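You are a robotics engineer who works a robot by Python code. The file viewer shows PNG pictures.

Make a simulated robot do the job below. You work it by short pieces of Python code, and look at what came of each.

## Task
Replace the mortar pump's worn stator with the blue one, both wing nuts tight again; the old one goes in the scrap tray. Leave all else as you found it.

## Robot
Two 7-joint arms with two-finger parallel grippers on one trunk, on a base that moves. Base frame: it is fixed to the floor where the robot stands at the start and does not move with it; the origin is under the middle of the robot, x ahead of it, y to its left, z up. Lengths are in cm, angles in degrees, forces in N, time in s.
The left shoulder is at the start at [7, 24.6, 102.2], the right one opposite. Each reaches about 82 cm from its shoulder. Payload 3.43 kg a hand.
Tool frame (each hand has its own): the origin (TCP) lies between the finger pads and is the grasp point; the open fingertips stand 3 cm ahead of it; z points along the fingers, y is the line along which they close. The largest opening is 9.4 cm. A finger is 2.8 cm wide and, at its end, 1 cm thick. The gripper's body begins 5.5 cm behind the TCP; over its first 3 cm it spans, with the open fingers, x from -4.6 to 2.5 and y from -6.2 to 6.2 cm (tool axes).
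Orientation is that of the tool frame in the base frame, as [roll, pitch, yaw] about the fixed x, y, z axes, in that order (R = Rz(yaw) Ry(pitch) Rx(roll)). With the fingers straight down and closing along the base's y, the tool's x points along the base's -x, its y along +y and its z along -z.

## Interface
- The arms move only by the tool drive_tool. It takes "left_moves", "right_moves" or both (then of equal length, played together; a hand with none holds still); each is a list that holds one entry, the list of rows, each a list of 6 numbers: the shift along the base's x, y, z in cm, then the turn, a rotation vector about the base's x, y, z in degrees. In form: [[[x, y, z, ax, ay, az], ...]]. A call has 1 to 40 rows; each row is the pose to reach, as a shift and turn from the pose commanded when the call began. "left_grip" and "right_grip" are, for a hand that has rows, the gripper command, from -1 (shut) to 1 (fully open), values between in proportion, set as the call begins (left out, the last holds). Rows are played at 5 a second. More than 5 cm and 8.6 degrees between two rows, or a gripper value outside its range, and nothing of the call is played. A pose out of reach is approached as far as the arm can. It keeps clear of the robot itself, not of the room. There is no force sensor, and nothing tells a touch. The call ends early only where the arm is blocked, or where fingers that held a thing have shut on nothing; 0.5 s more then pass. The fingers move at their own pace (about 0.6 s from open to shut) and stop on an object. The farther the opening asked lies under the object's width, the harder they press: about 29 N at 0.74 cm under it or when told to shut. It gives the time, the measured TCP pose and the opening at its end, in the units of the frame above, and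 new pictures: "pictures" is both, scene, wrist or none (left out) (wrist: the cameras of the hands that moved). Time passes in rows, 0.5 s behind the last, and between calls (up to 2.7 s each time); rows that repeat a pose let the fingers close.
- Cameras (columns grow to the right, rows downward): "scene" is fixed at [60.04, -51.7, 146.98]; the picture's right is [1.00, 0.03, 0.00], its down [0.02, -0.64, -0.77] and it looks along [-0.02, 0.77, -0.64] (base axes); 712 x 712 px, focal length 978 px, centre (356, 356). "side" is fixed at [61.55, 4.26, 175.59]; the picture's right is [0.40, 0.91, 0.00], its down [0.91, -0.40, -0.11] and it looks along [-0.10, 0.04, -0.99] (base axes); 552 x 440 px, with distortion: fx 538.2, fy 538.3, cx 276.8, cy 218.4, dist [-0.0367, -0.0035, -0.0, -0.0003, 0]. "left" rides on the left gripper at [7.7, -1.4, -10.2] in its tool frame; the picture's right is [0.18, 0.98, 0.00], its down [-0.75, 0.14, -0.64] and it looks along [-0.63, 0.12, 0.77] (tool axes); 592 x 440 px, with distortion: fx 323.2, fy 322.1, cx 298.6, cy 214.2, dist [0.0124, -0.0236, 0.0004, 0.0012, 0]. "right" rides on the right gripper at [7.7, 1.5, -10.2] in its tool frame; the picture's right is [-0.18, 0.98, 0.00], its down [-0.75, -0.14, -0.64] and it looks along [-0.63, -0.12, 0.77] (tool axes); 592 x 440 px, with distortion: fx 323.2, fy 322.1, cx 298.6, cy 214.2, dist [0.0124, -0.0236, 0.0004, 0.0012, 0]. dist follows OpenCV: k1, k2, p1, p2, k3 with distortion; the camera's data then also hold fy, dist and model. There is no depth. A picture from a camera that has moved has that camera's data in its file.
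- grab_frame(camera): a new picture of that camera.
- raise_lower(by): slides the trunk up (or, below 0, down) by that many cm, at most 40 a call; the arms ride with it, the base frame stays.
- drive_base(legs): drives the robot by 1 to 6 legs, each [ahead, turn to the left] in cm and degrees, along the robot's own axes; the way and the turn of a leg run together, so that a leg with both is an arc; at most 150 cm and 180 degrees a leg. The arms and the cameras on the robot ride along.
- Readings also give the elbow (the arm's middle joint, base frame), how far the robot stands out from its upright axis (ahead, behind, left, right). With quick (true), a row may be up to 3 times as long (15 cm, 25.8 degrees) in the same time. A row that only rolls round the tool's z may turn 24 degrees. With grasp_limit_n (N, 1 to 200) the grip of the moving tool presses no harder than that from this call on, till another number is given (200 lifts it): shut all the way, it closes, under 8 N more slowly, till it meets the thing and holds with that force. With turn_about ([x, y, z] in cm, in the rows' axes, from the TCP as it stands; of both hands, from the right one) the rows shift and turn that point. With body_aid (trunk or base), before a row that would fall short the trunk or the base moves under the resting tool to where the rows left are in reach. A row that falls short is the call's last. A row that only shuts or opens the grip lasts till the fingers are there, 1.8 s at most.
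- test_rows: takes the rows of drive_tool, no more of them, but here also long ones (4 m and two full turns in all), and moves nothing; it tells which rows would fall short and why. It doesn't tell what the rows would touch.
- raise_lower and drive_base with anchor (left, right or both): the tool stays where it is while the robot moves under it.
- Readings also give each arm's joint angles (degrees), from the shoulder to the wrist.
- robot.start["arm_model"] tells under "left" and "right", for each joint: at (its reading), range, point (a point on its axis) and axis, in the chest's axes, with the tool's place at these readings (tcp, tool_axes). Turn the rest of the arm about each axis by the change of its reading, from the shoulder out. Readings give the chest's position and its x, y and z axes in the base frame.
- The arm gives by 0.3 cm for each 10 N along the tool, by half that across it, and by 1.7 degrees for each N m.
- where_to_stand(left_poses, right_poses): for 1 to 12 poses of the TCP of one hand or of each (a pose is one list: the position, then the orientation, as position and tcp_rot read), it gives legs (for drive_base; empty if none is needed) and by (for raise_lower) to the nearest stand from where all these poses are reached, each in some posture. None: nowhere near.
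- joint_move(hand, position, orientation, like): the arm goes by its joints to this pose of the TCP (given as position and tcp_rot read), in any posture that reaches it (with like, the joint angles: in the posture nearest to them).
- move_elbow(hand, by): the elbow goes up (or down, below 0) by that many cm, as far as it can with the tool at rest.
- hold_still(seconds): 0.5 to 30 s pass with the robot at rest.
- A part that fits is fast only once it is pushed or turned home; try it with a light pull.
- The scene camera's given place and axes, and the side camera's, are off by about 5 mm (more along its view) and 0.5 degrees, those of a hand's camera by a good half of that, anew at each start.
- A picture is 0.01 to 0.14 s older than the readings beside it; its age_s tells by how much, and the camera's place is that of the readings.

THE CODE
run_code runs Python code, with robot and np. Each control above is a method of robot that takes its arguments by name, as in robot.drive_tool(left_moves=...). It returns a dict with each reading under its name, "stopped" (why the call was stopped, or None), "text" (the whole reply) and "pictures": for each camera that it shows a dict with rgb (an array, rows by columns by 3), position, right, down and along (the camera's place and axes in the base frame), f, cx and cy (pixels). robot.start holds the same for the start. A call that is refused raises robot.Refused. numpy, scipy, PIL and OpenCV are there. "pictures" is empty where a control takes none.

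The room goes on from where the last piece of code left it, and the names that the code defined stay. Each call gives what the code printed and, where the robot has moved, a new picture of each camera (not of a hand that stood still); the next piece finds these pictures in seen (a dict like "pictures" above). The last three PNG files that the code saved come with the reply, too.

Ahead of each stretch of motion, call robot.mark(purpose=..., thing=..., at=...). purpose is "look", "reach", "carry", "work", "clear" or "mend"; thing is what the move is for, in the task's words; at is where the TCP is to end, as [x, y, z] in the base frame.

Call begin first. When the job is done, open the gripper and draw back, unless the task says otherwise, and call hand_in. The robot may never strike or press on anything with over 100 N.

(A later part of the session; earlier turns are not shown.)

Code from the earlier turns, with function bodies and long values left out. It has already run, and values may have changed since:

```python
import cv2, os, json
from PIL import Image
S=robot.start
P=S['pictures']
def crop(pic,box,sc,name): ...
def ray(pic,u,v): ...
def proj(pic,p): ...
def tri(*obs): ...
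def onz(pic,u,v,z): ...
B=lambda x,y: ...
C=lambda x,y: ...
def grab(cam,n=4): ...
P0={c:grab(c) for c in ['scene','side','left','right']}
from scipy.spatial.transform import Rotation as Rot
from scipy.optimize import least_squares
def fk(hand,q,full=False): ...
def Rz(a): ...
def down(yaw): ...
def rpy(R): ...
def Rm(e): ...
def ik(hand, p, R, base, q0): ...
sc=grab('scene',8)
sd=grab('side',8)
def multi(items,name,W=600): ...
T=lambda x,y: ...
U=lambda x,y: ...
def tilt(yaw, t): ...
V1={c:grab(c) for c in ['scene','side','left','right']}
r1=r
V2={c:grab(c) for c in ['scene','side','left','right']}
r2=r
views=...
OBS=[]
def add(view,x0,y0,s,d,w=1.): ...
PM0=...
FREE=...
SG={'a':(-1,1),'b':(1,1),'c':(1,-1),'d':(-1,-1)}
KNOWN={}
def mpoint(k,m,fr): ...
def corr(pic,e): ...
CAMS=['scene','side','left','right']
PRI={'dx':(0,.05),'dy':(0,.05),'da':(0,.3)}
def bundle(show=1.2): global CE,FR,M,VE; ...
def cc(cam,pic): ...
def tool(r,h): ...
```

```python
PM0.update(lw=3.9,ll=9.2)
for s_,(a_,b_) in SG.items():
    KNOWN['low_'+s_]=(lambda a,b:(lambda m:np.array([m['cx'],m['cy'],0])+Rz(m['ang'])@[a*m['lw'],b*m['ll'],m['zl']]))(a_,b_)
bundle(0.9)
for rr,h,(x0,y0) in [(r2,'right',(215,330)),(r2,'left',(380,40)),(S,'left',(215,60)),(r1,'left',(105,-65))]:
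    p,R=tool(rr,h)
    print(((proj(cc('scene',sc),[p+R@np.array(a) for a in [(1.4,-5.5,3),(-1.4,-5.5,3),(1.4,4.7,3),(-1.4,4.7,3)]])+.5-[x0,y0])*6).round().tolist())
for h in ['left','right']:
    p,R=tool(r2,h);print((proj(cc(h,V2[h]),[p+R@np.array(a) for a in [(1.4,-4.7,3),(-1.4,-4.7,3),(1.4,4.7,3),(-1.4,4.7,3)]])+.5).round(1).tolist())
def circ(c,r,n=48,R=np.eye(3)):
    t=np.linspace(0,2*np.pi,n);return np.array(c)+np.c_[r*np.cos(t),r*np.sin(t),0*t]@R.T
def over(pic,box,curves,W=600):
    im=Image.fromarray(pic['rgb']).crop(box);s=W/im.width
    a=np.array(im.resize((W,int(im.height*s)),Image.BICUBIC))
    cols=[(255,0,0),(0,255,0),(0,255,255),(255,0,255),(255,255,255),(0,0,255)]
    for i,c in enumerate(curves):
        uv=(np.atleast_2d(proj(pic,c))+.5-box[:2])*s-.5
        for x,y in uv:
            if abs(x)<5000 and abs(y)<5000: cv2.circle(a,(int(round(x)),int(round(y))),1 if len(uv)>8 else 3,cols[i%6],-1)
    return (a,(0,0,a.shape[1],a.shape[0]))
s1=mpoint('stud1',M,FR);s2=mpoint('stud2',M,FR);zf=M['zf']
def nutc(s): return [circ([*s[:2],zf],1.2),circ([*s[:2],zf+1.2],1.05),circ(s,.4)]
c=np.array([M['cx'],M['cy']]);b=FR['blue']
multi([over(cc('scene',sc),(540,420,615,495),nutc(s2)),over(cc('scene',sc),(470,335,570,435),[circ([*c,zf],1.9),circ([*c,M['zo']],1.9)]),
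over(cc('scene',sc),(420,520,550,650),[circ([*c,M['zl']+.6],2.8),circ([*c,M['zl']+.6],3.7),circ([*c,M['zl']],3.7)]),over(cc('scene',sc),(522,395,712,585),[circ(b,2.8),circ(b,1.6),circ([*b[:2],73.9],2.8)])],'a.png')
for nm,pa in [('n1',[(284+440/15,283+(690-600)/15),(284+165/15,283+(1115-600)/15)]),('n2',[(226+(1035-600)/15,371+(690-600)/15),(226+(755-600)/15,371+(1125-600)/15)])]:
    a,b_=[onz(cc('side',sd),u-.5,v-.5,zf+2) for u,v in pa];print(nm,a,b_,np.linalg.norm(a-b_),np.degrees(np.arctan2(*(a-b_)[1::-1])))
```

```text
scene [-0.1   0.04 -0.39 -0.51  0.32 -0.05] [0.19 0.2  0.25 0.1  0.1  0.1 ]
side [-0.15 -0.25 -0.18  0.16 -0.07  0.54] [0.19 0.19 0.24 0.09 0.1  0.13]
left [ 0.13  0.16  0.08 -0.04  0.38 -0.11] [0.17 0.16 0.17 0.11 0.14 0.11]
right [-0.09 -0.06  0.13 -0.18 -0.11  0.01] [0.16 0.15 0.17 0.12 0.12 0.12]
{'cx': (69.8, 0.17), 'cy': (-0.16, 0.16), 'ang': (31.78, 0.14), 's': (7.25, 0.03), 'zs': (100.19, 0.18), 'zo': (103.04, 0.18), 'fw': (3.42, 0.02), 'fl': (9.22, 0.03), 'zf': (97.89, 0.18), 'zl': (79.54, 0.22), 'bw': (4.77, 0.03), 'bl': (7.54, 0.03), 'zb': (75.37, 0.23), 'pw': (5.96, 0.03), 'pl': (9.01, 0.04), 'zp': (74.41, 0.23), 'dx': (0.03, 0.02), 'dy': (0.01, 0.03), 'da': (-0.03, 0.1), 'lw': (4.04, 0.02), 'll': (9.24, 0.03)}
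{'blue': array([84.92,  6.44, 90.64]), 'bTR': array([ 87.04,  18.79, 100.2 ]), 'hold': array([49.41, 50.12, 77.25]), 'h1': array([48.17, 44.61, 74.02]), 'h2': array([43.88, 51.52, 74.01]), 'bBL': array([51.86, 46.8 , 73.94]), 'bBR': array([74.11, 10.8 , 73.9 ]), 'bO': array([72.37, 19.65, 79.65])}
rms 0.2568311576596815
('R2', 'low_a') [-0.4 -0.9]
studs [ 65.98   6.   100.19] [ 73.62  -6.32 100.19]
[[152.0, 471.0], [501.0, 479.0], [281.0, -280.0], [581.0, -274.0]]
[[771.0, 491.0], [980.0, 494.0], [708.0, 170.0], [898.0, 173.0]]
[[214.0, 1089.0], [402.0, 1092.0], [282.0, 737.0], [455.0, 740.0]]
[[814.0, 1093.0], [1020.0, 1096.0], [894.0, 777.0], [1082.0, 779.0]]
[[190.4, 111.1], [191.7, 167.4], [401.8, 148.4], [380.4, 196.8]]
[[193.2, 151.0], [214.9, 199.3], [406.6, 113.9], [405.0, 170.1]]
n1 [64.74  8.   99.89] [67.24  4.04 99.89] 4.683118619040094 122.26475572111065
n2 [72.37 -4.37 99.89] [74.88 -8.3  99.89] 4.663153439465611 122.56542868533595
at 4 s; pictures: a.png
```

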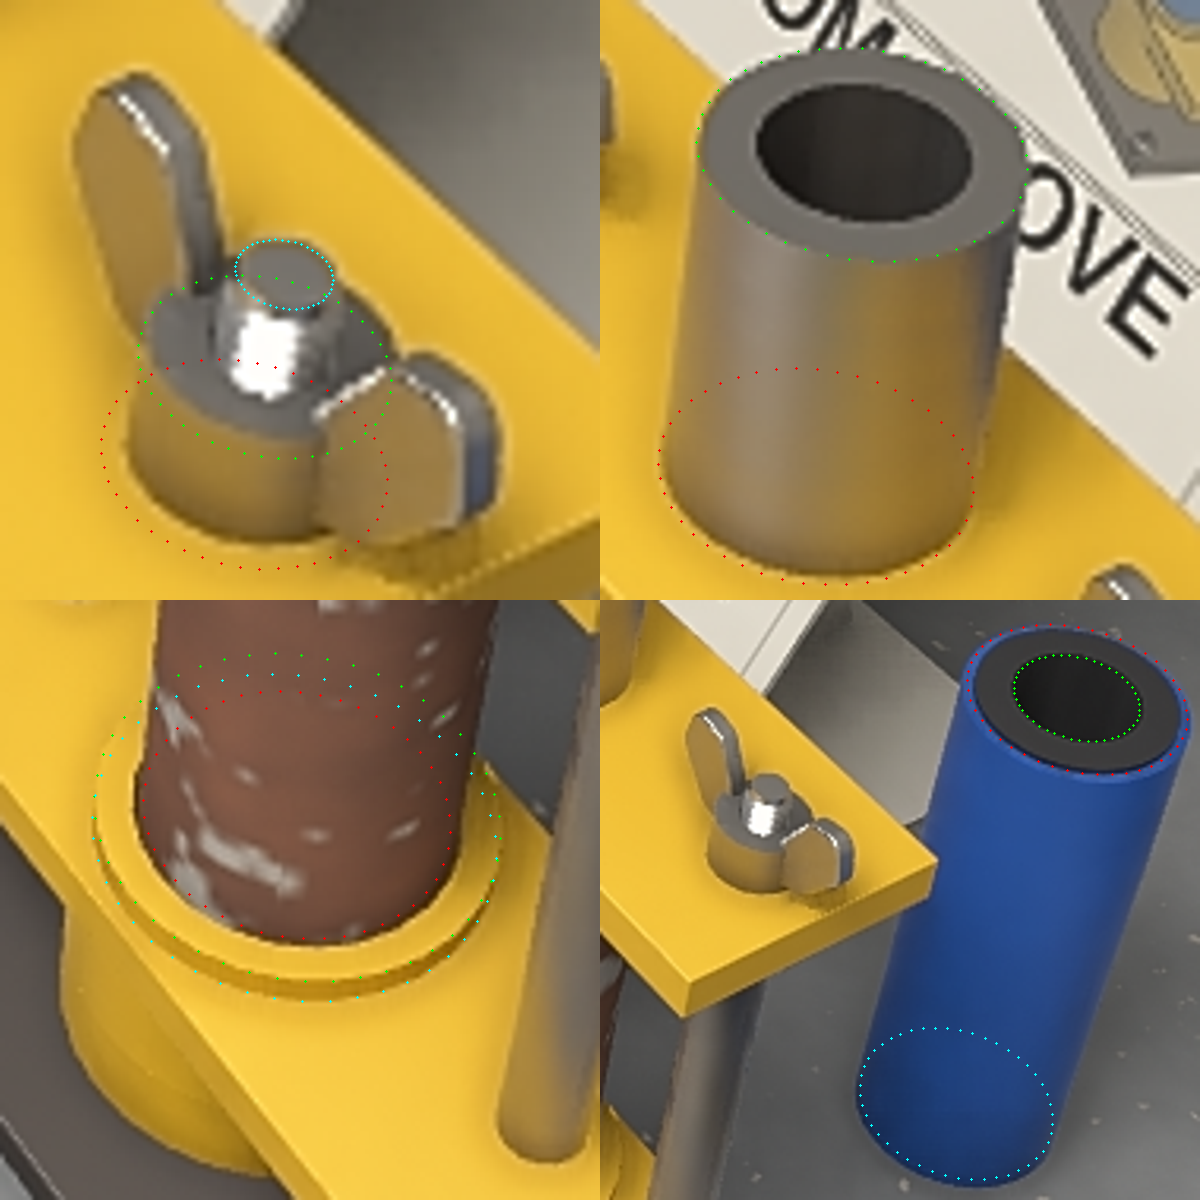

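```python
# finger profile from the left camera
p,R=tool(r2,'left');pc=cc('left',V2['left'])
for u,v in [(189,112),(165,112),(143,138),(126,138),(100,170),(85,185),(56,218)]:
    o,d=ray(pc,u-.5,v-.5);o=R.T@(o-p);d=R.T@d;print((o+d*(1.4-o[0])/d[0]).round(2),end=' ')
print()
CMD={'left':[np.array([71.96,26.04,113.63]),down(179.8)],'right':[np.array([55.13,-12.42,117.79]),down(179.9)]}
LOG=[]
def g(w): return float(np.clip(w/9.4*2-1,-1,1))
def rows_of(h,poses):
    p0,R0=CMD[h]
    return [[float(x) for x in np.r_[np.array(p)-p0,Rot.from_matrix(R@R0.T).as_rotvec(degrees=True)]] for p,R in poses]
def path(h,way,step=3.5,ang=8.0,ease=True,n=None,blend=0):
    W=[(CMD[h][0],CMD[h][1])]+[(np.array(p,float),R) for p,R in way]
    L=[max(np.linalg.norm(b[0]-a[0])/step,np.degrees(Rot.from_matrix(b[1]@a[1].T).magnitude())/ang,1e-3) for a,b in zip(W,W[1:])]
    cs=np.r_[0,np.cumsum(L)];T=cs[-1]
    def at(s):
        s=min(max(s,0),T);i=min(np.searchsorted(cs,s,side='right')-1,len(L)-1);t=(s-cs[i])/L[i];a,b=W[i],W[i+1]
        return a[0]+t*(b[0]-a[0]),Rot.from_rotvec(t*Rot.from_matrix(b[1]@a[1].T).as_rotvec()).as_matrix()@a[1]
    if n is None: n=int(np.ceil(T-1e-6))+(1 if ease and T>2 else 0)
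    w=np.ones(n)
    if ease and n>3: w[0]=w[-1]=.5
    out=[]
    for s in np.cumsum(w)/w.sum()*T:
        p,R=at(s);k=min(blend,s,T-s)
        if k>0: p=np.mean([at(s+d)[0] for d in np.linspace(-k,k,9)],0)
        out.append((p,R))
    return out
def report(r,h):
    p,R=tool(r,h);e=Rot.from_matrix(R@CMD[h][1].T).as_rotvec(degrees=True)
    print(h,'t',r['t'],'cmd',CMD[h][0].round(2),'err',(p-CMD[h][0]).round(2),e.round(2),'yaw',r[h+'_tcp_rot'][2],'gap',r[h+'_finger_gap'],'q',r[h+'_joint angles'],'chest z',r['chest position'][2])
    LOG.append((h,CMD[h][0].copy(),p-CMD[h][0],e))
def play(left=None,right=None,lg=None,rg=None,**kw):
    global last
    a=dict(kw)
    if left is not None: a['left_moves']=[rows_of('left',left)]
    if right is not None: a['right_moves']=[rows_of('right',right)]
    if lg is not None: a['left_grip']=lg
    if rg is not None: a['right_grip']=rg
    r=robot.drive_tool(**a);last=r
    for h,ps in (('left',left),('right',right)):
        if ps is not None: CMD[h]=[np.array(ps[-1][0],float),ps[-1][1]];report(r,h)
    if r['stopped']: print(r['text']);raise RuntimeError('stopped: '+str(r['stopped']))
    return r
def test(h,poses): print(robot.test_rows(**{h+'_moves':[rows_of(h,poses)]})['text'])
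N1=np.array([66.1,6.0]);N2=np.array([73.74,-6.32])
ps=path('left',[([*N1,106.3],down(122.2))])
test('left',ps+[([*N1,101.1],down(122.2+a)) for a in range(0,221,20)])
test('left',ps+[([*N1,101.1],down(122.2-a)) for a in range(0,221,20)])
robot.mark(purpose='reach',thing='left wing nut',at=[*N1,101.1])
r=play(left=ps,lg=g(4.4));r3=r
V3={c:grab(c) for c in ['scene','side','left','right']}
crop(V3['left'],(150,40,450,300),4,'a.png');crop(V3['scene'],(370,200,570,420),5,'b.png')
```

```text
[ 1.4  -4.73  2.89] [ 1.4  -5.58  2.5 ] [ 1.4  -5.62  0.19] [ 1.4  -6.12  0.01] [ 1.4  -6.06 -2.03] [ 1.4  -6.11 -2.82] [ 1.4  -6.11 -4.22] 
left hand would fall short: row 20, 21 (row 20: the arm would meet the robot's body; short by 0.0 cm and 3.0 degrees; another posture of the arm reaches the last pose; with body_aid the robot looks for a place from which the rows are in reach)
left hand would fall short: row 17, 18 (row 17: the arm would meet the robot's body; short by 0.0 cm and 23.0 degrees; another posture of the arm reaches the last pose; with body_aid the robot looks for a place from which the rows are in reach)
left t 6.6 cmd [ 66.1   6.  106.3] err [ 0.06 -0.22  0.12] [-0.06 -0.28 -0.1 ] yaw 122.1 gap 4.36 q [160.3, -1.6, 29.6, 104.1, 8.9, -68.2, -5.2] chest z 114.16
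at 7 s; pictures: scene, left, side, a.png, b.png
```

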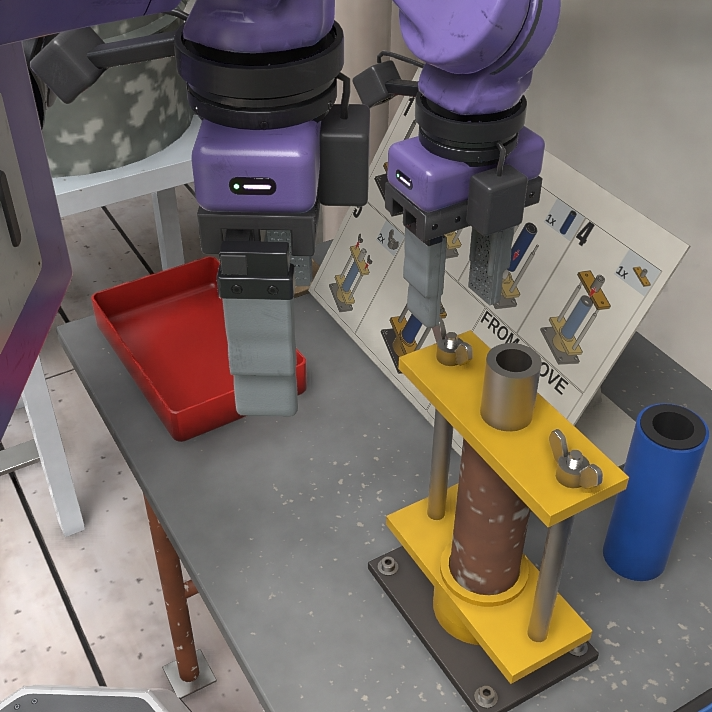

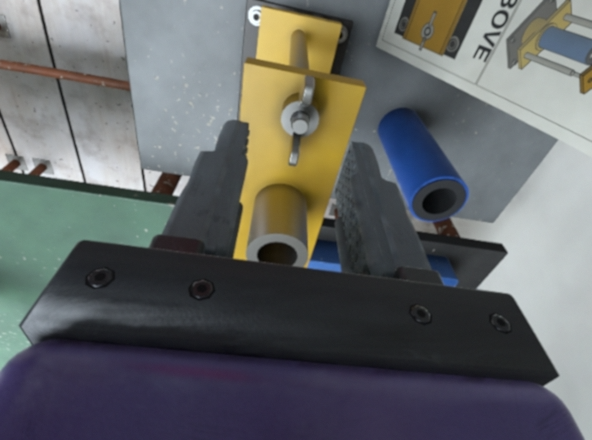

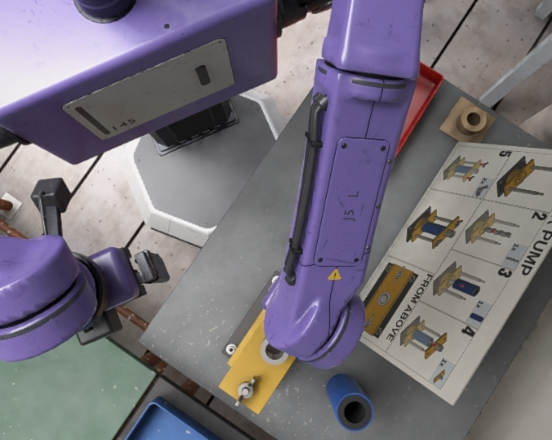

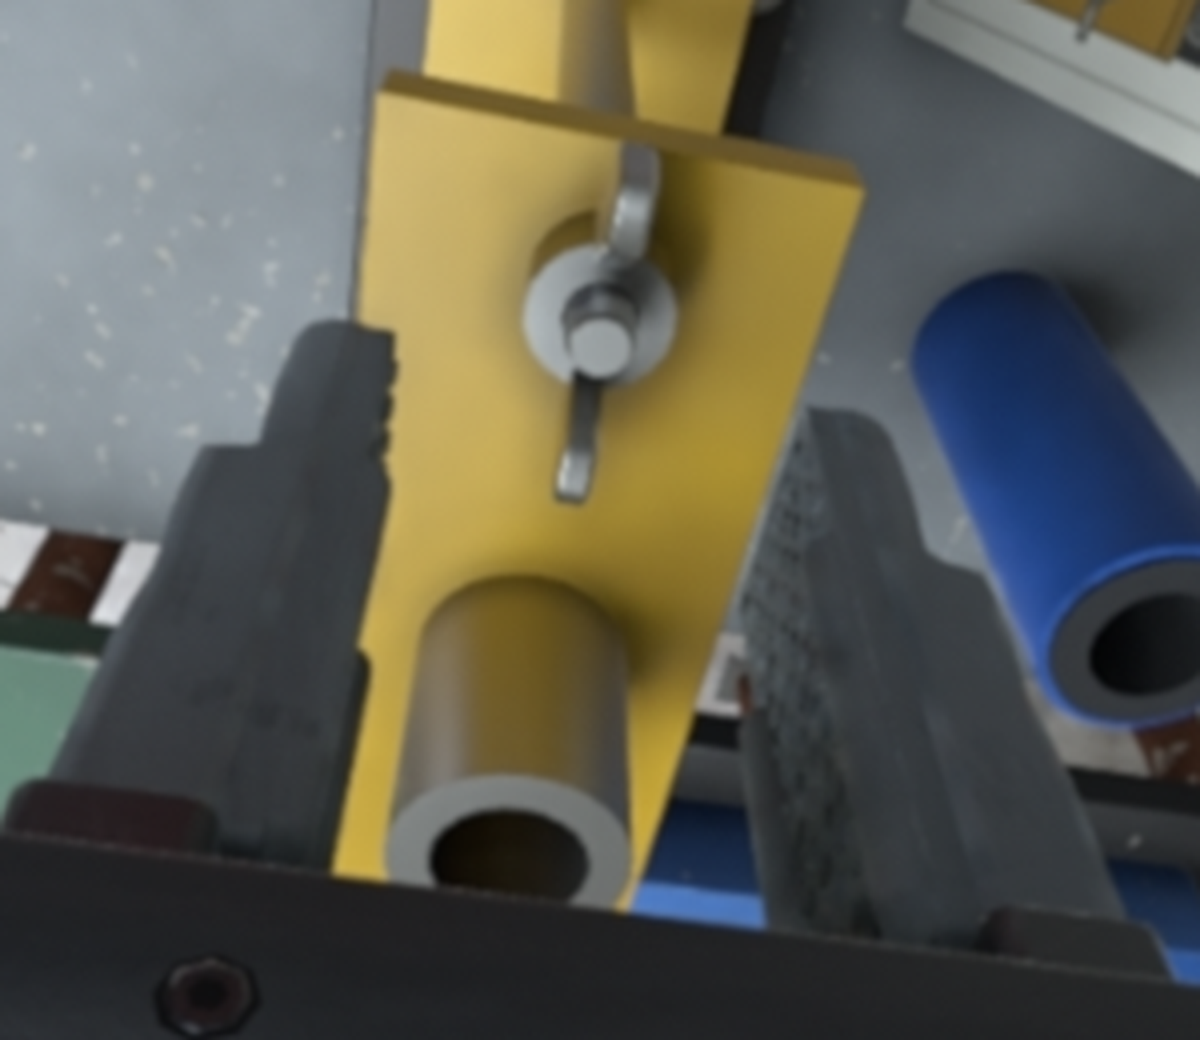

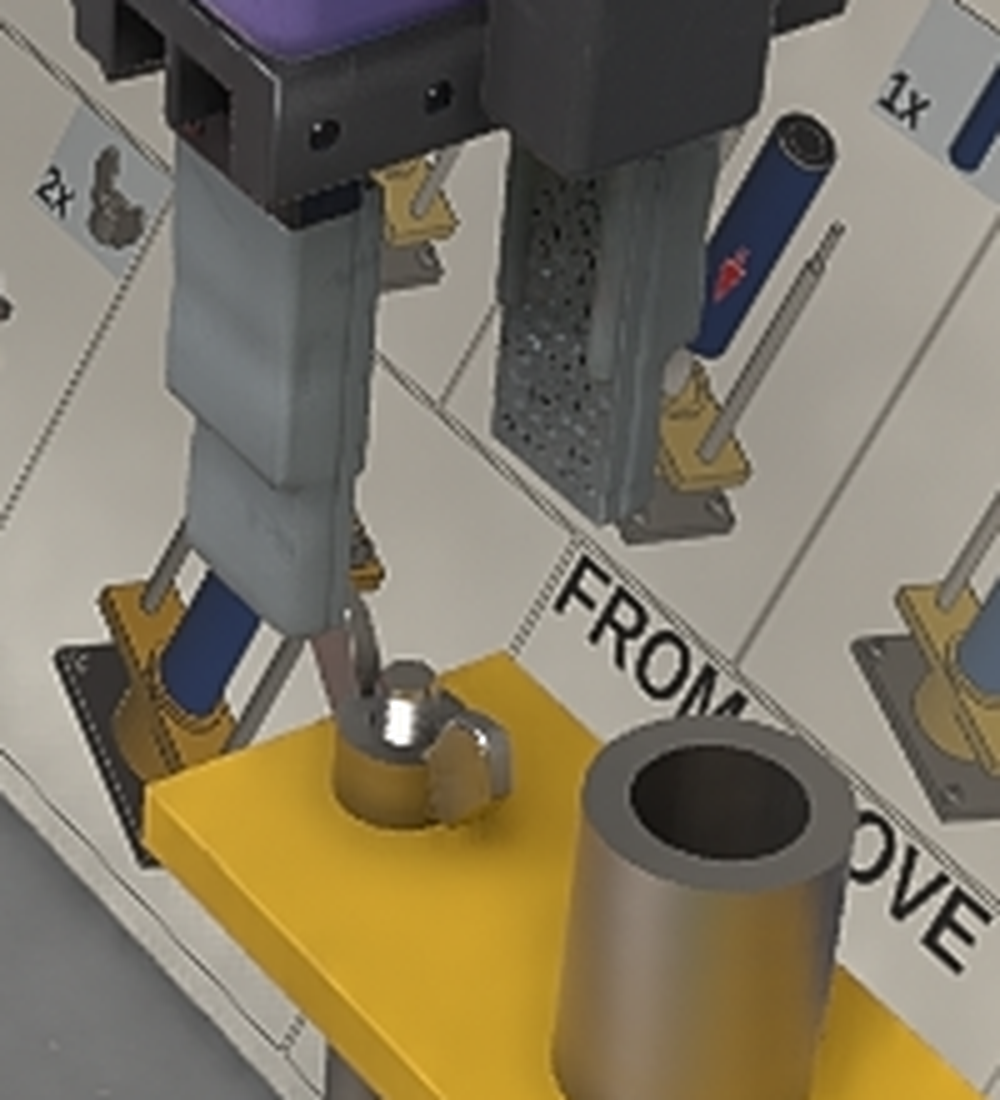

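```python
views['L3']=('left',V3['left'])
add('L3',150,40,4,{'stud1':(601,346),'fl_a':(378,91),'fl_b':(866,189),'outlet':(509,861),'blue':(1155,644)})
# fingertip points ride with a hand view (they share its reading noise)
TP=[]  # (observing view, hand view, tool pose, point in tool, u, v, weight)
def addtool(view,hv,r,h,pt,x0,y0,s,x,y,w=.5): TP.append((view,hv,tool(r,h),np.array(pt,float),x0+x/s-.5,y0+y/s-.5,np.ones(2)*w))
addtool('sc','L3',r3,'left',(0,2.18,3),370,200,5,(493+604)/2,(438+529)/2)
addtool('sc','R2',r2,'right',(0,-5.4,2.7),215,330,6,300,470,(.7,0))
addtool('sc','L2',r2,'left',(0,-5.4,3),380,40,6,874,502,(.7,.3))
addtool('sc','L0',S,'left',(0,-5.4,3),215,60,6,297,1097,(.7,.3))
addtool('sc','L1',r1,'left',(0,-5.4,3),105,-65,6,905,1105,(.7,.3))
addtool('L3','L3',r3,'left',(1.38,-2.18,3),150,40,4,395,329,(.7,.2))
addtool('L3','L3',r3,'left',(1.38,2.18,3),150,40,4,803,404,(.7,.2))
addtool('L0','L0',S,'left',(1.38,-4.7,3),0,0,4,756,448,(.7,.2))
addtool('L0','L0',S,'left',(1.38,4.7,3),270,0,4,537,603,(.7,.2))
addtool('R0','R0',S,'right',(1.38,-4.7,3),140,80,4,188,279,(.7,.2))
addtool('R0','R0',S,'right',(1.38,4.7,3),140,80,4,1070,130,(.7,.2))
PM0.update(fo=0.);PRI['fo']=(0,.1)
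def camT(p): return np.array(p['position']),np.array([p['right'],p['down'],p['along']]).T
def bundle(show=1.2):
    global CE,M,FR,VE
    hv=[v for v in views if views[v][0] in('left','right')]
    mk=list(PM0);fk_=list(FREE)
    x0=np.r_[np.zeros(24+6*len(hv)),[PM0[k] for k in mk],np.ravel([FREE[k] for k in fk_])]
    def un(x):
        ce={c:x[6*i:6*i+6] for i,c in enumerate(CAMS)};ve={v:x[24+6*i:30+6*i] for i,v in enumerate(hv)}
        o=24+6*len(hv);m=dict(zip(mk,x[o:o+len(mk)]));fr=dict(zip(fk_,x[o+len(mk):].reshape(-1,3)))
        return ce,ve,m,fr
    def f(x):
        ce,ve,m,fr=un(x);pc={v:corr(p,ce[c]+(ve[v] if v in ve else 0)) for v,(c,p) in views.items()}
        mp={k:mpoint(k,m,fr) for k in set(o[1] for o in OBS)}
        res=[(proj(pc[v],mp[k])-[a,b])*w/.4 for v,k,a,b,w in OBS]
        for v,h,(p,R),pt,a,b,w in TP:
            o0,R0=camT(corr(views[h][1],np.zeros(6)));o1,R1=camT(corr(views[h][1],ve[h]))
            q=o1+R1@R0.T@(p+R@(pt+[0,np.sign(pt[1])*m['fo'],0])-o0);res.append((proj(pc[v],q)-[a,b])*w/.4)
        for c in CAMS: res.append(ce[c]/(np.array([.35,.35,.6,.35,.35,.35]) if c in CAMS[:2] else np.array([.2,.2,.25,.25,.25,.25])))
        for v in hv: res.append(ve[v]/np.array([.07]*3+[.07]*3))
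        res.append([(m[k]-a)/b for k,(a,b) in PRI.items()])
        return np.concatenate(res)
    s=least_squares(f,x0,loss='soft_l1',f_scale=2)
    CE,VE,M,FR=un(s.x);sig=un(np.sqrt(np.diag(np.linalg.inv(s.jac.T@s.jac))))
    PM0.update(M);FREE.update(FR)
    for c in CAMS: print(c,CE[c].round(2),sig[0][c].round(2))
    print({k:(round(float(M[k]),2),round(float(sig[2][k]),2)) for k in M});print({k:v.round(2) for k,v in FR.items()})
    rr=s.fun[:2*len(OBS)].reshape(-1,2)*.4;print('rms',np.sqrt((rr**2).mean()))
    for o,e in zip(OBS,rr):
        if np.hypot(*e)>show: print(o[:2],e.round(1))
    print('tool pts',(s.fun[2*len(OBS):2*len(OBS)+2*len(TP)].reshape(-1,2)*.4).round(1).tolist())
    print({v:e.round(2).tolist() for v,e in VE.items()})
    print('studs',mpoint('stud1',M,FR).round(2),mpoint('stud2',M,FR).round(2))
bundle(.9)
def truetool(hv,r,h):
    p,R=tool(r,h);o0,R0=camT(corr(views[hv][1],np.zeros(6)));o1,R1=camT(corr(views[hv][1],VE[hv]))
    return (o1+R1@R0.T@(p-o0)).round(2),rpy(R1@R0.T@R).round(2)
print(truetool('L3',r3,'left'),CMD['left'][0])
```

```text
scene [ 0.07 -0.04 -0.22 -0.5   0.29 -0.11] [0.11 0.13 0.17 0.09 0.07 0.08]
side [-0.15 -0.16 -0.07  0.14 -0.04  0.47] [0.14 0.14 0.17 0.08 0.09 0.11]
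left [-0.04  0.2   0.05 -0.18  0.46 -0.16] [0.03 0.05 0.06 0.1  0.11 0.09]
right [-0.12 -0.16  0.25 -0.41 -0.    0.03] [0.03 0.07 0.07 0.11 0.1  0.11]
{'cx': (69.91, 0.06), 'cy': (-0.13, 0.06), 'ang': (31.84, 0.11), 's': (7.22, 0.02), 'zs': (100.31, 0.07), 'zo': (103.15, 0.07), 'fw': (3.43, 0.01), 'fl': (9.19, 0.02), 'zf': (98.01, 0.07), 'zl': (79.72, 0.1), 'bw': (4.76, 0.02), 'bl': (7.52, 0.02), 'zb': (75.57, 0.11), 'pw': (5.94, 0.03), 'pl': (8.98, 0.03), 'zp': (74.61, 0.12), 'dx': (0.01, 0.02), 'dy': (0.0, 0.02), 'da': (-0.01, 0.09), 'lw': (4.04, 0.02), 'll': (9.2, 0.02), 'fo': (0.12, 0.02)}
{'blue': array([84.96,  6.45, 90.82]), 'bTR': array([ 87.05,  18.74, 100.35]), 'hold': array([49.53, 50.  , 77.42]), 'h1': array([48.3 , 44.48, 74.21]), 'h2': array([44.01, 51.38, 74.18]), 'bBL': array([51.98, 46.68, 74.13]), 'bBR': array([74.21, 10.8 , 74.15]), 'bO': array([72.46, 19.61, 79.87])}
rms 0.26488535754247744
('R2', 'low_a') [-0.3 -0.9]
tool pts [[0.0, -0.1], [0.0, -0.0], [-0.4, -0.1], [0.2, -0.2], [0.5, -0.3], [0.3, 0.2], [0.4, 0.1], [-0.7, -0.4], [-0.2, -0.3], [0.2, -0.3], [-0.3, -0.6]]
{'L0': [-0.05, 0.03, -0.05, -0.0, -0.03, -0.03], 'R0': [-0.04, 0.01, 0.0, -0.01, -0.05, 0.0], 'L1': [0.1, -0.03, 0.05, -0.04, 0.09, 0.06], 'R1': [0.03, 0.08, -0.0, -0.1, 0.03, 0.01], 'L2': [0.03, 0.01, 0.05, 0.04, 0.02, -0.01], 'R2': [0.03, -0.01, -0.04, 0.06, 0.02, -0.0], 'L3': [-0.12, -0.03, 0.06, -0.0, -0.04, -0.02]}
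studs [ 66.11   6.   100.31] [ 73.72  -6.26 100.31]
(array([ 66.08,   5.68, 106.36]), array([179.84,   0.21, 122.09])) [ 66.1   6.  106.3]
at 7 s; pictures: none, as the robot has not moved
```

```python
MOUNT={}
for h in ['left','right']:
    p,R=tool(S,h);o,Rc=camT(corr(P[h],np.zeros(6)));MOUNT[h]=(R.T@(o-p),R.T@Rc);print(MOUNT[h][0].round(2))
def toolpic(h,pic):
    o,Rc=camT(corr(pic,np.zeros(6)));R=Rc@MOUNT[h][1].T;return o-R@MOUNT[h][0],R
for V,rr in [(P0,S),(V1,r1),(V2,r2),(V3,r3),({h:grab(h,1) for h in ['left','right']},r3)]:
    for h in ['left','right']:
        p,R=toolpic(h,V[h]);print(h,p.round(2),rpy(R).round(2),rr[h+'_position'],rr[h+'_tcp_rot'])
print(robot.grab_frame(camera='left').keys())
```

```text
[  7.73  -1.35 -10.13]
[  7.45   1.51 -10.3 ]
left [ 50.38  26.19 101.61] [180.    0.  179.9] [50.38, 26.19, 101.61] [-180.0, 0.0, 179.9]
right [ 33.54 -12.2  105.73] [-1.800e+02  1.000e-01 -1.799e+02] [33.54, -12.2, 105.73] [180.0, 0.1, -179.9]
left [ 50.46  26.   113.68] [-1.7990e+02 -4.0000e-02  1.7983e+02] [50.35, 26.26, 113.59] [-180.0, 0.0, 179.9]
right [ 33.49 -12.33 117.54] [-1.7993e+02  6.0000e-02 -1.7990e+02] [33.67, -12.29, 117.78] [180.0, 0.1, -179.9]
left [ 72.07  25.88 113.7 ] [-1.7996e+02  1.2000e-01  1.7960e+02] [72.0, 26.01, 113.66] [-180.0, 0.1, 179.8]
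right [ 54.95 -12.56 117.69] [-179.92    0.27  179.82] [55.1, -12.47, 117.84] [-180.0, 0.0, 179.8]
left [ 66.06   5.84 106.48] [1.7990e+02 1.3000e-01 1.2178e+02] [66.16, 5.78, 106.42] [179.8, 0.2, 122.1]
right [ 55.17 -12.55 117.61] [-1.7991e+02  1.5000e-01  1.7983e+02] [55.32, -12.47, 117.7] [-180.0, -0.1, 179.8]
left [ 66.06   5.84 106.48] [1.7990e+02 1.3000e-01 1.2178e+02] [66.16, 5.78, 106.42] [179.8, 0.2, 122.1]
right [ 55.17 -12.55 117.61] [-1.7991e+02  1.5000e-01  1.7983e+02] [55.32, -12.47, 117.7] [-180.0, -0.1, 179.8]
dict_keys(['stopped', 'text', 'taken', 'pictures'])
at 7 s; pictures: none, as the robot has not moved
```

```python
for h,pos in [('left',[7.7,-1.43,-10.2]),('right',[7.67,1.47,-10.2])]:
    Rs=[tool(rr,h)[1].T@camT(corr(V[h],np.zeros(6)))[1] for V,rr in [(P0,S),(V1,r1),(V2,r2),(V3,r3)]]
    MOUNT[h]=(np.array(pos),Rot.from_matrix(Rs).mean().as_matrix())
def setcam(h,pic,p,R):
    q=dict(pic);q['position']=p+R@MOUNT[h][0];q['right'],q['down'],q['along']=(R@MOUNT[h][1]).T;q['tool']=(p,R);return q
def fuse(h,pic,r):
    a,Ra=toolpic(h,pic);b,Rb=tool(r,h)
    return setcam(h,pic,(a+b)/2,Rot.from_matrix([Ra,Rb]).mean().as_matrix())
for v,V,rr in [('0',P0,S),('1',V1,r1),('2',V2,r2),('3',V3,r3)]:
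    for h,k in [('left','L'),('right','R')]:
        if k+v in views: views[k+v]=(h,fuse(h,V[h],rr))
TP=[(v,h,views[h][1]['tool'],pt,a,b,w) for v,h,_,pt,a,b,w in TP]
def addtool(view,hv,pt,x0,y0,s,x,y,w=.5): TP.append((view,hv,views[hv][1]['tool'],np.array(pt,float),x0+x/s-.5,y0+y/s-.5,np.ones(2)*w))
def truetool(hv):
    p,R=views[hv][1]['tool'];o0,R0=camT(corr(views[hv][1],np.zeros(6)));o1,R1=camT(corr(views[hv][1],VE[hv]))
    return (o1+R1@R0.T@(p-o0)).round(2),rpy(R1@R0.T@R).round(2)
bundle(.9);print(truetool('L3'),truetool('L2'),truetool('R2'))
```

```text
scene [ 0.14 -0.11 -0.15 -0.53  0.25 -0.13] [0.1  0.13 0.17 0.09 0.07 0.08]
side [-0.1  -0.15 -0.05  0.15 -0.04  0.43] [0.14 0.14 0.17 0.08 0.09 0.11]
left [ 0.05  0.12  0.05 -0.28  0.48 -0.24] [0.03 0.05 0.05 0.1  0.1  0.09]
right [-0.02 -0.02  0.32 -0.32 -0.01 -0.04] [0.03 0.07 0.07 0.1  0.1  0.11]
{'cx': (69.93, 0.06), 'cy': (-0.06, 0.06), 'ang': (31.88, 0.11), 's': (7.21, 0.02), 'zs': (100.31, 0.07), 'zo': (103.14, 0.07), 'fw': (3.42, 0.01), 'fl': (9.18, 0.02), 'zf': (98.02, 0.07), 'zl': (79.73, 0.1), 'bw': (4.76, 0.02), 'bl': (7.52, 0.02), 'zb': (75.57, 0.11), 'pw': (5.94, 0.03), 'pl': (8.98, 0.03), 'zp': (74.61, 0.12), 'dx': (0.01, 0.02), 'dy': (0.01, 0.02), 'da': (0.01, 0.09), 'lw': (4.04, 0.02), 'll': (9.2, 0.02), 'fo': (0.12, 0.02)}
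{'blue': array([84.97,  6.53, 90.81]), 'bTR': array([ 87.06,  18.84, 100.32]), 'hold': array([49.51, 50.07, 77.37]), 'h1': array([48.29, 44.55, 74.17]), 'h2': array([44.  , 51.43, 74.14]), 'bBL': array([51.97, 46.75, 74.09]), 'bBR': array([74.22, 10.87, 74.15]), 'bO': array([72.45, 19.67, 79.87])}
rms 0.26468687424038884
('R2', 'low_a') [-0.4 -0.9]
tool pts [[-0.3, -0.2], [-0.1, -0.0], [-0.2, -0.1], [0.1, -0.2], [0.7, -0.2], [-0.0, -0.1], [0.3, -0.1], [-0.1, -0.2], [-0.1, -0.2], [0.2, -0.0], [-0.1, -0.2]]
{'L0': [-0.01, 0.04, -0.04, -0.0, -0.0, -0.03], 'R0': [-0.04, 0.02, 0.0, -0.03, -0.04, 0.0], 'L1': [0.04, 0.0, 0.03, -0.05, 0.05, 0.04], 'R1': [0.01, 0.04, -0.0, -0.05, 0.02, 0.0], 'L2': [0.02, 0.02, 0.03, 0.02, 0.01, -0.01], 'R2': [0.02, -0.02, -0.01, 0.04, 0.02, -0.01], 'L3': [-0.12, -0.05, 0.04, 0.01, -0.05, -0.01]}
studs [ 66.12   6.06 100.31] [ 73.74  -6.19 100.31]
(array([ 66.04,   5.78, 106.35]), array([1.7987e+02, 1.7000e-01, 1.2199e+02])) (array([ 72.05,  26.03, 113.64]), array([1.7999e+02, 1.1000e-01, 1.7979e+02])) (array([ 55.1 , -12.46, 117.8 ]), array([1.7999e+02, 4.0000e-02, 1.7982e+02]))
at 7 s; pictures: none, as the robot has not moved
```

```python
def look(r,cams=('scene','left'),n=3):
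    V={c:grab(c,n) for c in cams}
    for h in ('left','right'):
        if h in V:
            V[h]=fuse(h,V[h],r);p,R=V[h]['tool'];print(h,'fused',p.round(2),rpy(R).round(2))
    return V
N1=np.array([66.13,6.2])
r=play(left=path('left',[([*N1,101.15],down(122.3))],step=1.8));r4=r
V4=look(r)
crop(V4['left'],(150,40,450,300),4,'a.png');crop(V4['scene'],(370,240,570,440),5,'b.png')
```

```text
left t 7.8 cmd [ 66.13   6.2  101.15] err [ 0.17 -0.17  0.19] [-0.03 -0.14 -0.2 ] yaw 122.1 gap 4.36 q [155.4, -3.7, 28.1, 106.5, 5.0, -58.7, -7.9] chest z 114.16
left fused [ 66.31   6.07 101.22] [179.91   0.19 122.09]
at 8 s; pictures: scene, left, side, a.png, b.png
```

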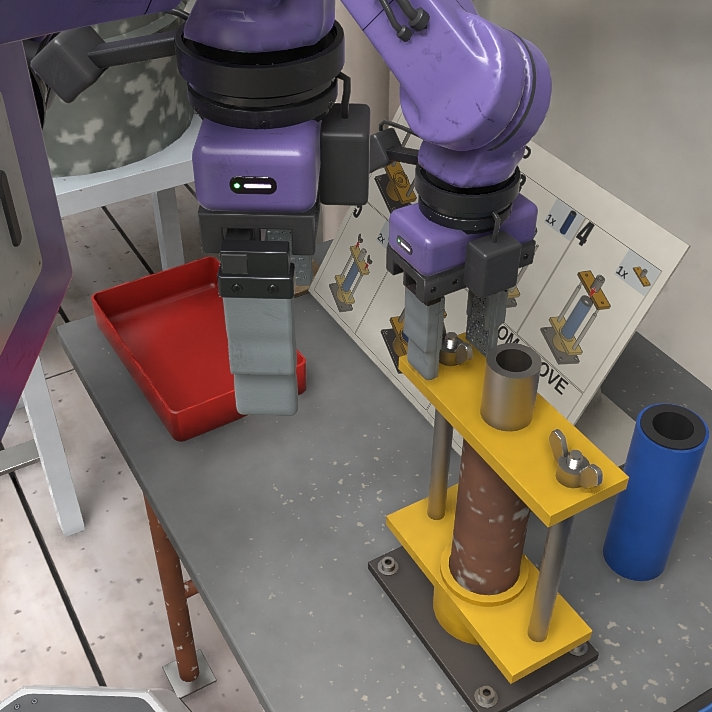

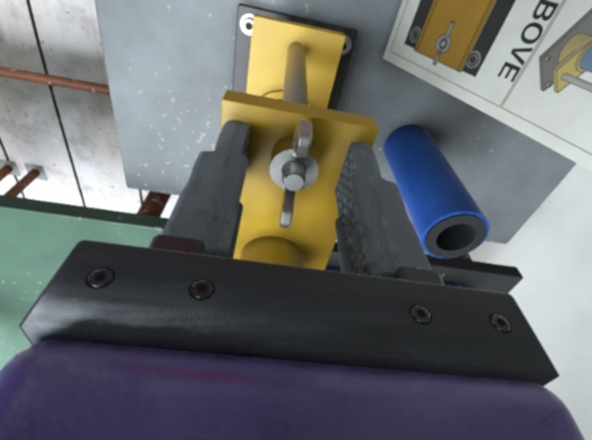

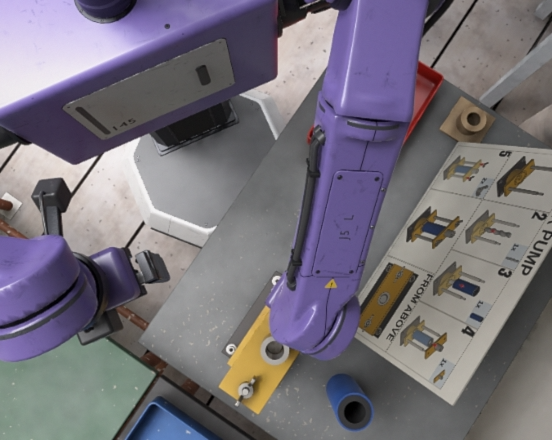

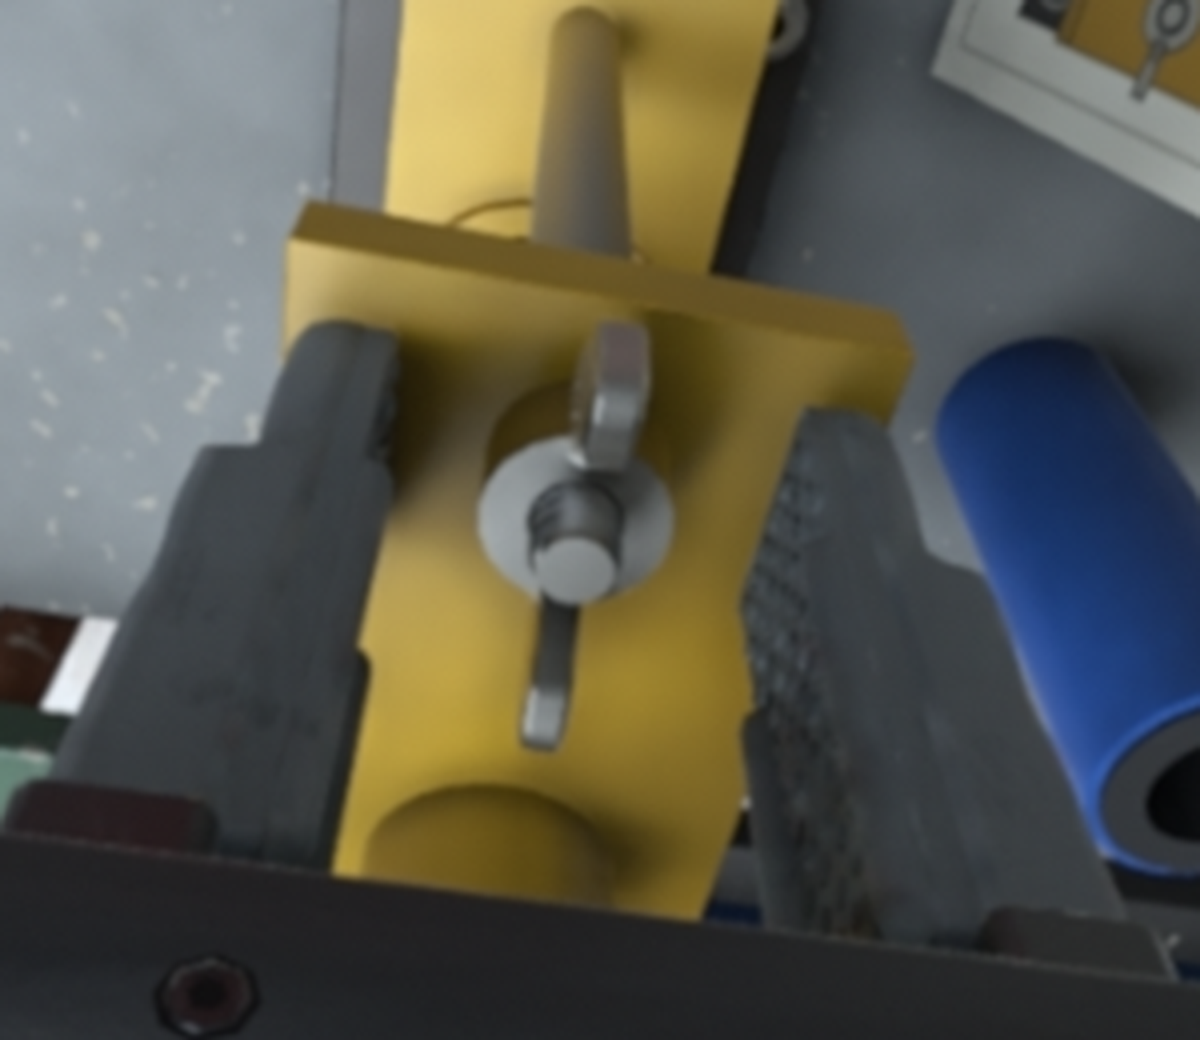

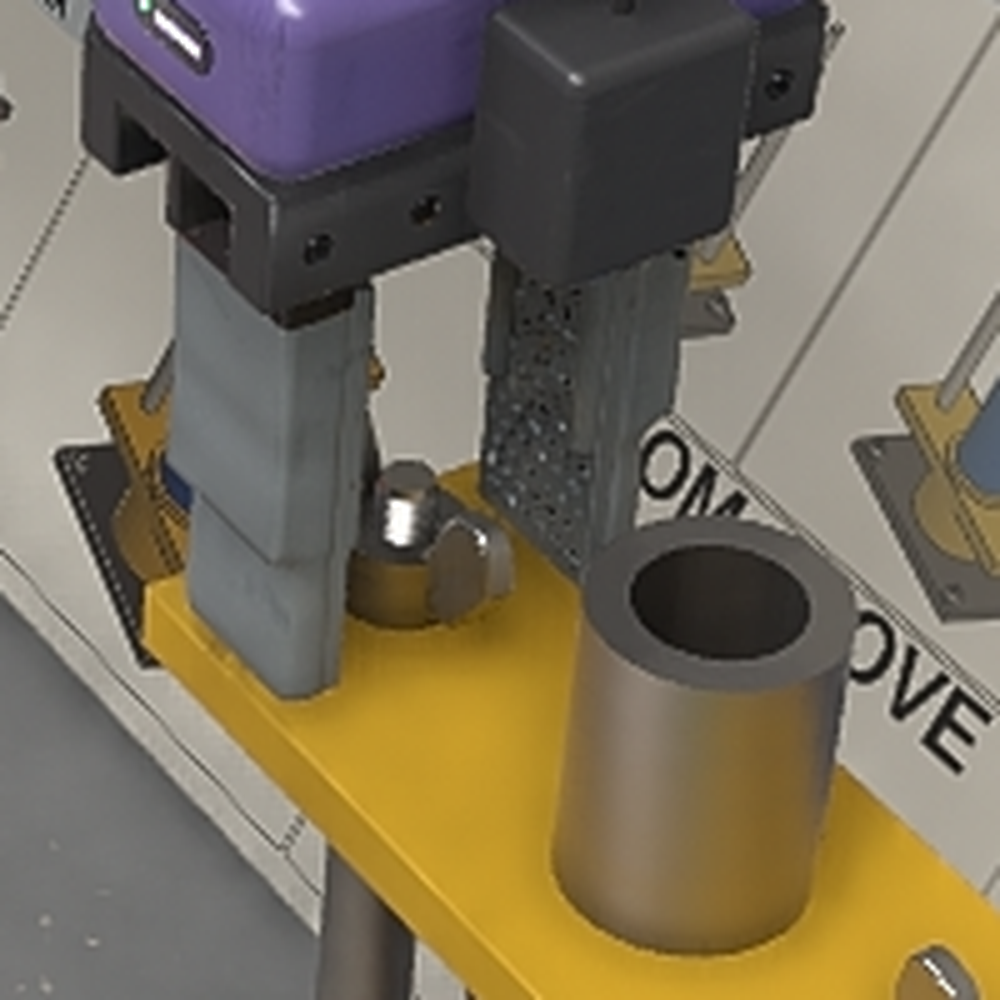

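```python
views['L4']=('left',V4['left'])
add('L4',150,40,4,{'stud1':(575,570),'fl_a':(288,237),'fl_b':(915,357),'bBR':(932,73)})
add('L4',0,0,1,{'blue':(456.5,237.3)},.5)
addtool('sc','L4',(1.38,2.18,3),370,240,5,481,491,.3)
bundle(.9);print(truetool('L4'))
def intool(h,pic,u,v,zt):
    p,R=pic['tool'];o,d=ray(cc(h,pic),u-.5,v-.5);o=R.T@(o-p);d=R.T@d
    return (o+d*(zt-o[2])/d[2]).round(2)
print(intool('left',V4['left'],150+575/4,40+570/4,truetool('L4')[0][2]-M['zs']))
```

```text
scene [ 0.15 -0.12 -0.12 -0.52  0.26 -0.15] [0.1  0.13 0.16 0.09 0.07 0.07]
side [-0.1  -0.15 -0.01  0.13 -0.02  0.41] [0.13 0.13 0.16 0.08 0.09 0.11]
left [ 0.06  0.1   0.06 -0.32  0.44 -0.26] [0.03 0.05 0.05 0.09 0.09 0.08]
right [-0.03 -0.02  0.32 -0.35  0.02 -0.04] [0.03 0.07 0.06 0.1  0.1  0.11]
{'cx': (69.95, 0.05), 'cy': (-0.05, 0.05), 'ang': (31.89, 0.11), 's': (7.21, 0.02), 'zs': (100.33, 0.06), 'zo': (103.16, 0.06), 'fw': (3.42, 0.01), 'fl': (9.18, 0.02), 'zf': (98.04, 0.06), 'zl': (79.76, 0.09), 'bw': (4.76, 0.02), 'bl': (7.51, 0.02), 'zb': (75.62, 0.1), 'pw': (5.94, 0.03), 'pl': (8.97, 0.03), 'zp': (74.65, 0.11), 'dx': (0.01, 0.01), 'dy': (0.0, 0.02), 'da': (0.01, 0.08), 'lw': (4.04, 0.02), 'll': (9.2, 0.02), 'fo': (0.11, 0.02)}
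{'blue': array([84.98,  6.55, 90.84]), 'bTR': array([ 87.06,  18.85, 100.35]), 'hold': array([49.53, 50.04, 77.42]), 'h1': array([48.31, 44.52, 74.22]), 'h2': array([44.02, 51.39, 74.2 ]), 'bBL': array([51.99, 46.72, 74.14]), 'bBR': array([74.22, 10.92, 74.32]), 'bO': array([72.47, 19.68, 79.91])}
rms 0.26756126023290133
('L1', 'fl_a') [-0.3  0.8]
('R2', 'low_a') [-0.4 -0.9]
tool pts [[-0.3, -0.2], [-0.1, 0.0], [-0.2, -0.1], [0.1, -0.2], [0.6, -0.2], [0.0, -0.1], [0.4, -0.1], [-0.1, -0.2], [0.0, -0.2], [0.2, -0.0], [-0.2, -0.2], [-0.2, 0.1]]
{'L0': [-0.01, 0.05, -0.05, -0.01, 0.01, -0.03], 'R0': [-0.03, 0.03, 0.0, -0.03, -0.03, 0.01], 'L1': [0.04, 0.01, 0.03, -0.05, 0.07, 0.04], 'R1': [0.02, 0.04, -0.0, -0.05, 0.02, 0.0], 'L2': [0.04, 0.03, 0.03, 0.02, 0.02, -0.01], 'R2': [0.03, -0.01, 0.0, 0.04, 0.02, -0.01], 'L3': [-0.1, -0.03, 0.02, 0.01, -0.03, -0.01], 'L4': [-0.06, -0.03, 0.05, -0.01, -0.06, -0.01]}
studs [ 66.14   6.07 100.33] [ 73.75  -6.17 100.33]
(array([ 66.26,   6.01, 101.16]), array([179.96,   0.2 , 122.05]))
[ 0.12 -0.07  0.83]
at 8 s; pictures: none, as the robot has not moved
```

```python
N1=np.array([66.03,6.24]);Y0=122.3
r=play(left=[([*N1,101.2],down(Y0))],lg=-1)
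Va=look(r)
robot.mark(purpose='work',thing='left wing nut',at=[*N1,101.2])
r=play(left=[([*N1,101.2],down(Y0+a)) for a in (3,9,17,27,37,45)])
Vb=look(r)
multi([(Va['left'],(220,100,370,250)),(Vb['left'],(220,100,370,250)),(Va['scene'],(400,290,510,400)),(Vb['scene'],(400,290,510,400))],'a.png')
```

```text
left t 8.6 cmd [ 66.03   6.24 101.2 ] err [ 0.24 -0.11  0.08] [-0.17 -0.11 -0.2 ] yaw 122.1 gap 1.98 q [155.6, -3.5, 28.1, 106.7, 5.0, -58.7, -7.9] chest z 114.16
left fused [ 66.23   6.12 101.24] [180.     0.29 122.08]
left t 10.2 cmd [ 66.03   6.24 101.2 ] err [ 0.25 -0.09  0.1 ] [-0.14 -0.17 -0.  ] yaw 167.3 gap 1.98 q [158.5, -9.0, 24.6, 106.9, 14.1, -58.0, 30.0] chest z 114.16
left fused [ 66.24   6.11 101.35] [-179.94    0.18  167.29]
at 10 s; pictures: scene, left, side, a.png
```

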